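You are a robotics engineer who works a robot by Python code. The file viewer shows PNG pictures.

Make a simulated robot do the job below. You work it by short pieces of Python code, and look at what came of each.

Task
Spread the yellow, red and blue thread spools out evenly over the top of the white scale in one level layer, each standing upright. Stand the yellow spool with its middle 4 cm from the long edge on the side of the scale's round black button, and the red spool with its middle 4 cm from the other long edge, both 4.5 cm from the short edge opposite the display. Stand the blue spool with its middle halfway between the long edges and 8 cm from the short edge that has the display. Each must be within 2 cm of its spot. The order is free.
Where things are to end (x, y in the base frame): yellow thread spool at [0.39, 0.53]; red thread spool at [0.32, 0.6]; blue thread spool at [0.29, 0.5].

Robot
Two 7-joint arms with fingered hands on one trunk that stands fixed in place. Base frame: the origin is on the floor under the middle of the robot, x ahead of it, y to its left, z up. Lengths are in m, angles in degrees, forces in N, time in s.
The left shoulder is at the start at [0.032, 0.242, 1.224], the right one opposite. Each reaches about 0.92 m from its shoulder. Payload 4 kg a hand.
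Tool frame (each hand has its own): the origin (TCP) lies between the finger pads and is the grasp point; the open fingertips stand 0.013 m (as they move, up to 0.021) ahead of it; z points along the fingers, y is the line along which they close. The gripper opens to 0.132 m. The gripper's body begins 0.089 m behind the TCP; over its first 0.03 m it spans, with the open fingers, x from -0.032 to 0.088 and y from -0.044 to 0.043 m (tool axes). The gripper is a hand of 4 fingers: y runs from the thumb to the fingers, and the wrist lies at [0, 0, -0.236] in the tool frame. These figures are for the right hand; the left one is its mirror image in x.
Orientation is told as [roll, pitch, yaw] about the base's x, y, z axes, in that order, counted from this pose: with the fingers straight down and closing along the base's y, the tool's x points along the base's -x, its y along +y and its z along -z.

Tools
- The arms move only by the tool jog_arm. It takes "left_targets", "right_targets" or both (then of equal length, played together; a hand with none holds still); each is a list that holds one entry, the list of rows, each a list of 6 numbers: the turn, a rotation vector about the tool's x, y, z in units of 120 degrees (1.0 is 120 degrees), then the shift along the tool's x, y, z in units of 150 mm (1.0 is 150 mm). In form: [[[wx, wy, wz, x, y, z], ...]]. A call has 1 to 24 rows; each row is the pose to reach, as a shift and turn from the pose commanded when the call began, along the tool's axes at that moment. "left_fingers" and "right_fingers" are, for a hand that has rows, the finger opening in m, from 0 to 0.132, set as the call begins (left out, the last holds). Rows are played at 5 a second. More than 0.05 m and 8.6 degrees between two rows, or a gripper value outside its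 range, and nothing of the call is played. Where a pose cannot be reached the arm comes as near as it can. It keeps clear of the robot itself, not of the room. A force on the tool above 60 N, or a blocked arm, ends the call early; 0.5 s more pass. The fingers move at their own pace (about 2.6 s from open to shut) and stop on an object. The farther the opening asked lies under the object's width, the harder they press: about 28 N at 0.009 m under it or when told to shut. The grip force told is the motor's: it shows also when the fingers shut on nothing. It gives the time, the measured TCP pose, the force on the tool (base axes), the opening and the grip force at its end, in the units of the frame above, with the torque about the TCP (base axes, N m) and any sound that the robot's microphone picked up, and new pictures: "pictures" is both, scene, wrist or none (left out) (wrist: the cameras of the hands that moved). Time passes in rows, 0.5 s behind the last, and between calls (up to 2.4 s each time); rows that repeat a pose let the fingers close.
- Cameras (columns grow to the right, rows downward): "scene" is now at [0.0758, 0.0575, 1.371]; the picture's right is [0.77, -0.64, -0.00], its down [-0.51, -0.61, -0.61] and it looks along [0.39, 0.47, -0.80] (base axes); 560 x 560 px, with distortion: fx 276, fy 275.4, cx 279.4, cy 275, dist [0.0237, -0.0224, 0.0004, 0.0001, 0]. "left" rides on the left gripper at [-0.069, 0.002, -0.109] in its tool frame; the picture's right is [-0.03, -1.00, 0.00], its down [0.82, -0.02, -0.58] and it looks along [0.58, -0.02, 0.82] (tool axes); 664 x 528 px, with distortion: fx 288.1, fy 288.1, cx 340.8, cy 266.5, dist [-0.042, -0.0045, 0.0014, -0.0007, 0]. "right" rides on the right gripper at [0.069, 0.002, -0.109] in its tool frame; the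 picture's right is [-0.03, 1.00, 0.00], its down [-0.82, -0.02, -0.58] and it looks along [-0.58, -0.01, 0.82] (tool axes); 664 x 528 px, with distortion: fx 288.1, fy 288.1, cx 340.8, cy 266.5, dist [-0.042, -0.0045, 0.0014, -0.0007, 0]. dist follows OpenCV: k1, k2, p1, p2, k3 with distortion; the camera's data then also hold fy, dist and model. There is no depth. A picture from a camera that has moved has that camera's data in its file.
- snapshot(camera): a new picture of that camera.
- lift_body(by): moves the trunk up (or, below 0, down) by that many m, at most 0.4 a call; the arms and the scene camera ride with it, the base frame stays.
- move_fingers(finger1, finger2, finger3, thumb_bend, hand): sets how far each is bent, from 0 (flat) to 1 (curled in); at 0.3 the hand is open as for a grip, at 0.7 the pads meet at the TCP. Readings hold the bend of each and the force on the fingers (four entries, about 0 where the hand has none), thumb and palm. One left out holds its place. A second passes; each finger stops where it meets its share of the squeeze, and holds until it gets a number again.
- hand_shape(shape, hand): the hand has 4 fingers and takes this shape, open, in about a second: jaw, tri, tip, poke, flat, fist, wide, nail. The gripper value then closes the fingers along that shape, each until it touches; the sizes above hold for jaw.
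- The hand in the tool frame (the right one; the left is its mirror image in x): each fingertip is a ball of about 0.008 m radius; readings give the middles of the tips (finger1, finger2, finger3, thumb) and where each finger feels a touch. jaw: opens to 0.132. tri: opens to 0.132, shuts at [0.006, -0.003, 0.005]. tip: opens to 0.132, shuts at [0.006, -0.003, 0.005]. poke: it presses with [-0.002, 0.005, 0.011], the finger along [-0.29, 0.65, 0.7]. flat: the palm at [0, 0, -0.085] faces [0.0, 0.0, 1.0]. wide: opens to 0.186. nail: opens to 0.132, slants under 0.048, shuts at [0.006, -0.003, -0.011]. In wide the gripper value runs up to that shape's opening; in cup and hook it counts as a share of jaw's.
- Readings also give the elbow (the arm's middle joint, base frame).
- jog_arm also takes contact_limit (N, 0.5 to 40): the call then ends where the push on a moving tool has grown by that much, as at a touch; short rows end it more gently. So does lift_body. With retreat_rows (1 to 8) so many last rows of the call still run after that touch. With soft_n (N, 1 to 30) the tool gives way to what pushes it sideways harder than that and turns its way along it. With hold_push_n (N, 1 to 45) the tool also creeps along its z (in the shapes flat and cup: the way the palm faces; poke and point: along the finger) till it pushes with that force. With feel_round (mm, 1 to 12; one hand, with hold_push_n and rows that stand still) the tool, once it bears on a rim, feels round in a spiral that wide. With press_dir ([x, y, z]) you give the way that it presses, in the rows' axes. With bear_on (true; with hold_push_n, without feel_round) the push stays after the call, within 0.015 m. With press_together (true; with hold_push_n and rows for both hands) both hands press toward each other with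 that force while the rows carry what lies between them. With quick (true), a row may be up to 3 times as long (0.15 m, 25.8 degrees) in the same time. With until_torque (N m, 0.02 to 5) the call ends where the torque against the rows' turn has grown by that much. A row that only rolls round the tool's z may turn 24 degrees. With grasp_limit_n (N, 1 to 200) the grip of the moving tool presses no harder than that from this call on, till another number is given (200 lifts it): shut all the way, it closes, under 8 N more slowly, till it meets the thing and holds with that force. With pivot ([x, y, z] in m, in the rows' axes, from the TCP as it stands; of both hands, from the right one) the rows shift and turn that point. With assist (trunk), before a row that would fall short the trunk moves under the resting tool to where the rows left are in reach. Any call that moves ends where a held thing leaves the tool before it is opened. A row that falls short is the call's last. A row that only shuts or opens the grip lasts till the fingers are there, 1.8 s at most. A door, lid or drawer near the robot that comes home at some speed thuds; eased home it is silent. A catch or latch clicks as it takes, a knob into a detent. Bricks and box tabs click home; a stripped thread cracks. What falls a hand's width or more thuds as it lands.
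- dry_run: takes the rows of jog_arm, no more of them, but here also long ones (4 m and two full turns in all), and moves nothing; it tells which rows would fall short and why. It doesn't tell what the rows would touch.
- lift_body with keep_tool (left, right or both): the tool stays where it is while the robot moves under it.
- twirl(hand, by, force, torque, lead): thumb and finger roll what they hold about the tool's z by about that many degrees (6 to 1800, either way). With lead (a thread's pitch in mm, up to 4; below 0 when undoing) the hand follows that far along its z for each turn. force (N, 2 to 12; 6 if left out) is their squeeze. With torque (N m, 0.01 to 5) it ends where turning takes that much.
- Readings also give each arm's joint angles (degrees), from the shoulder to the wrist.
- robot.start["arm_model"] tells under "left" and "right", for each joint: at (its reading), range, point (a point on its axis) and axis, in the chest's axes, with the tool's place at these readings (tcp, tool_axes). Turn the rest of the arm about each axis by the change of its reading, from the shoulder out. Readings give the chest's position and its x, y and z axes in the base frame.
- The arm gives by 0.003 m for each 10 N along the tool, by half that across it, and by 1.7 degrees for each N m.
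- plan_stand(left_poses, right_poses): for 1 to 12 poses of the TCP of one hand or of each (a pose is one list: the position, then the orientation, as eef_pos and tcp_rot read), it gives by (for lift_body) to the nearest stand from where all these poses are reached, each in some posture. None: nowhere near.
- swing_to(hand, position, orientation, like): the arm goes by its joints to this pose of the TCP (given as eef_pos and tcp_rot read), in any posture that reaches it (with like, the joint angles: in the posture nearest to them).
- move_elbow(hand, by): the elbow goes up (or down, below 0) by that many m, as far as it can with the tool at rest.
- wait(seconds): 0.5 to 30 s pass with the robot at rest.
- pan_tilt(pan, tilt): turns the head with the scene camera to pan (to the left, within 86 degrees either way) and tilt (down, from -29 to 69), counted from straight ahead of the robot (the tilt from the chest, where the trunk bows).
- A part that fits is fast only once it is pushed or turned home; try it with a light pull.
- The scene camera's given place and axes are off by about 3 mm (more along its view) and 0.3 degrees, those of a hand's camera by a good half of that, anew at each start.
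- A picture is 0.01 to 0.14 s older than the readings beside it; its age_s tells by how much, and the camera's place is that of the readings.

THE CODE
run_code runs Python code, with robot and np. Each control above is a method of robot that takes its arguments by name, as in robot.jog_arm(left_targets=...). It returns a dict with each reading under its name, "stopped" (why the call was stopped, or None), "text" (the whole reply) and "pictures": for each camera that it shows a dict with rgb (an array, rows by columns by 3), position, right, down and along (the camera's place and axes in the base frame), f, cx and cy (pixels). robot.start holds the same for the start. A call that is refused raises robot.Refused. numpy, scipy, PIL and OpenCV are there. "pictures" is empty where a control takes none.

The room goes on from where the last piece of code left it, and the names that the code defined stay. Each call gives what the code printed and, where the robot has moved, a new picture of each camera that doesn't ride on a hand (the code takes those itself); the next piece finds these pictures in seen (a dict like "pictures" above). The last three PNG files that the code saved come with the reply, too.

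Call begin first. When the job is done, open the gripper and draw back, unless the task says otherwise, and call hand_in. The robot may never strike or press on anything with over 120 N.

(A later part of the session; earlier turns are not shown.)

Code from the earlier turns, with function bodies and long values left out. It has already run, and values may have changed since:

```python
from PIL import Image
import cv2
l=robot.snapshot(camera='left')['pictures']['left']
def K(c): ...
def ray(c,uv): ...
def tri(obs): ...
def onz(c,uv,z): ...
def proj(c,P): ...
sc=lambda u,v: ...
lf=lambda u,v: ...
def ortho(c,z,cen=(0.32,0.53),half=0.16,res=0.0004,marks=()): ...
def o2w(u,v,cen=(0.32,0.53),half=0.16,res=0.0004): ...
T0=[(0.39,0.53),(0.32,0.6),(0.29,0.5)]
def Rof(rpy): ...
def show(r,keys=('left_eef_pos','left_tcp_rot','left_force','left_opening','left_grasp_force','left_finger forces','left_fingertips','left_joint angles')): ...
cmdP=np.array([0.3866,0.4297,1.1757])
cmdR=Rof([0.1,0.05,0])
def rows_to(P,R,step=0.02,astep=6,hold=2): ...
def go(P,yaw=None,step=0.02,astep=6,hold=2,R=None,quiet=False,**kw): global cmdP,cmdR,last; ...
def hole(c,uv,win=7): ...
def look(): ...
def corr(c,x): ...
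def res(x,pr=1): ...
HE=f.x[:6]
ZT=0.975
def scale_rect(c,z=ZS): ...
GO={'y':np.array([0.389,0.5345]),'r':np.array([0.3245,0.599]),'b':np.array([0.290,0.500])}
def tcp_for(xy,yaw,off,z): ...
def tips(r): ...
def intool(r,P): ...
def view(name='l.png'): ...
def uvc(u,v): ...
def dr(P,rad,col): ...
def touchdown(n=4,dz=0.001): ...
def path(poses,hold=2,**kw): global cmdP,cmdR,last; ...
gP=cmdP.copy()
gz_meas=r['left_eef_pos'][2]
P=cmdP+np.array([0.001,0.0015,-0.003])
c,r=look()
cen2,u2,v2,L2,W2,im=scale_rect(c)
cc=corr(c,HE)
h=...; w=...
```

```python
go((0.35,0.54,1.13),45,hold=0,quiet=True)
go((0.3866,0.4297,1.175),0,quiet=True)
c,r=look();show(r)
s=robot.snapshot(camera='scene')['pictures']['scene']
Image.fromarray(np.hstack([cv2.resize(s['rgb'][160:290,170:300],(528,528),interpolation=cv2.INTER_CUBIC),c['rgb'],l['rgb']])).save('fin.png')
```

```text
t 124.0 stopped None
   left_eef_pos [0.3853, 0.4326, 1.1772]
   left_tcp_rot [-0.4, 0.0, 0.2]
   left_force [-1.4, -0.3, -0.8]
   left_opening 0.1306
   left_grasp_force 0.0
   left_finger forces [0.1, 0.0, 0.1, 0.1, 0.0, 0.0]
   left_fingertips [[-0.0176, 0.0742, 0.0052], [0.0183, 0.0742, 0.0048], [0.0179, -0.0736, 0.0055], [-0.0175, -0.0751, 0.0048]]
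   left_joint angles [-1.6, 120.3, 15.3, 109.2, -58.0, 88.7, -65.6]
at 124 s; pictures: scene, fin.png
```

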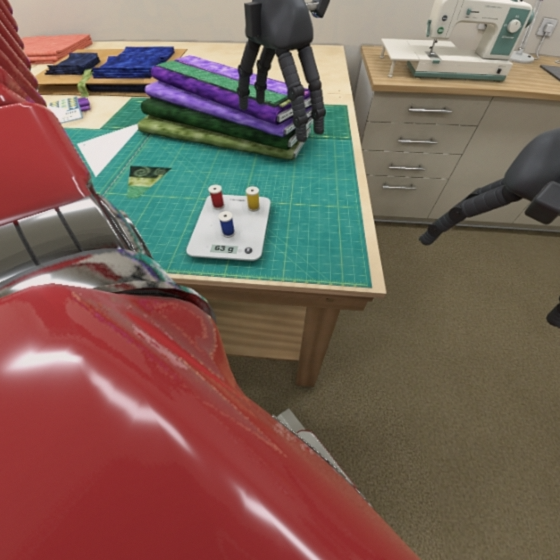

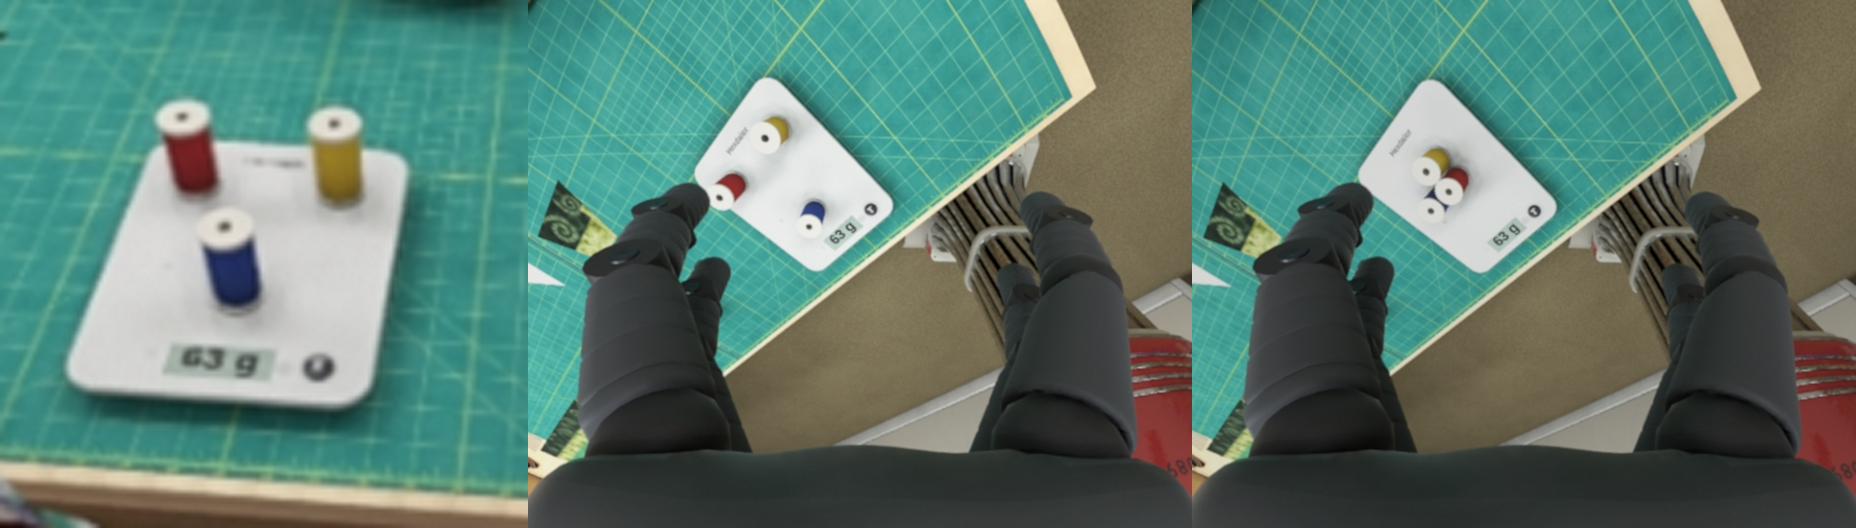

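Request:
hand_in()

```text
Handed in.
```

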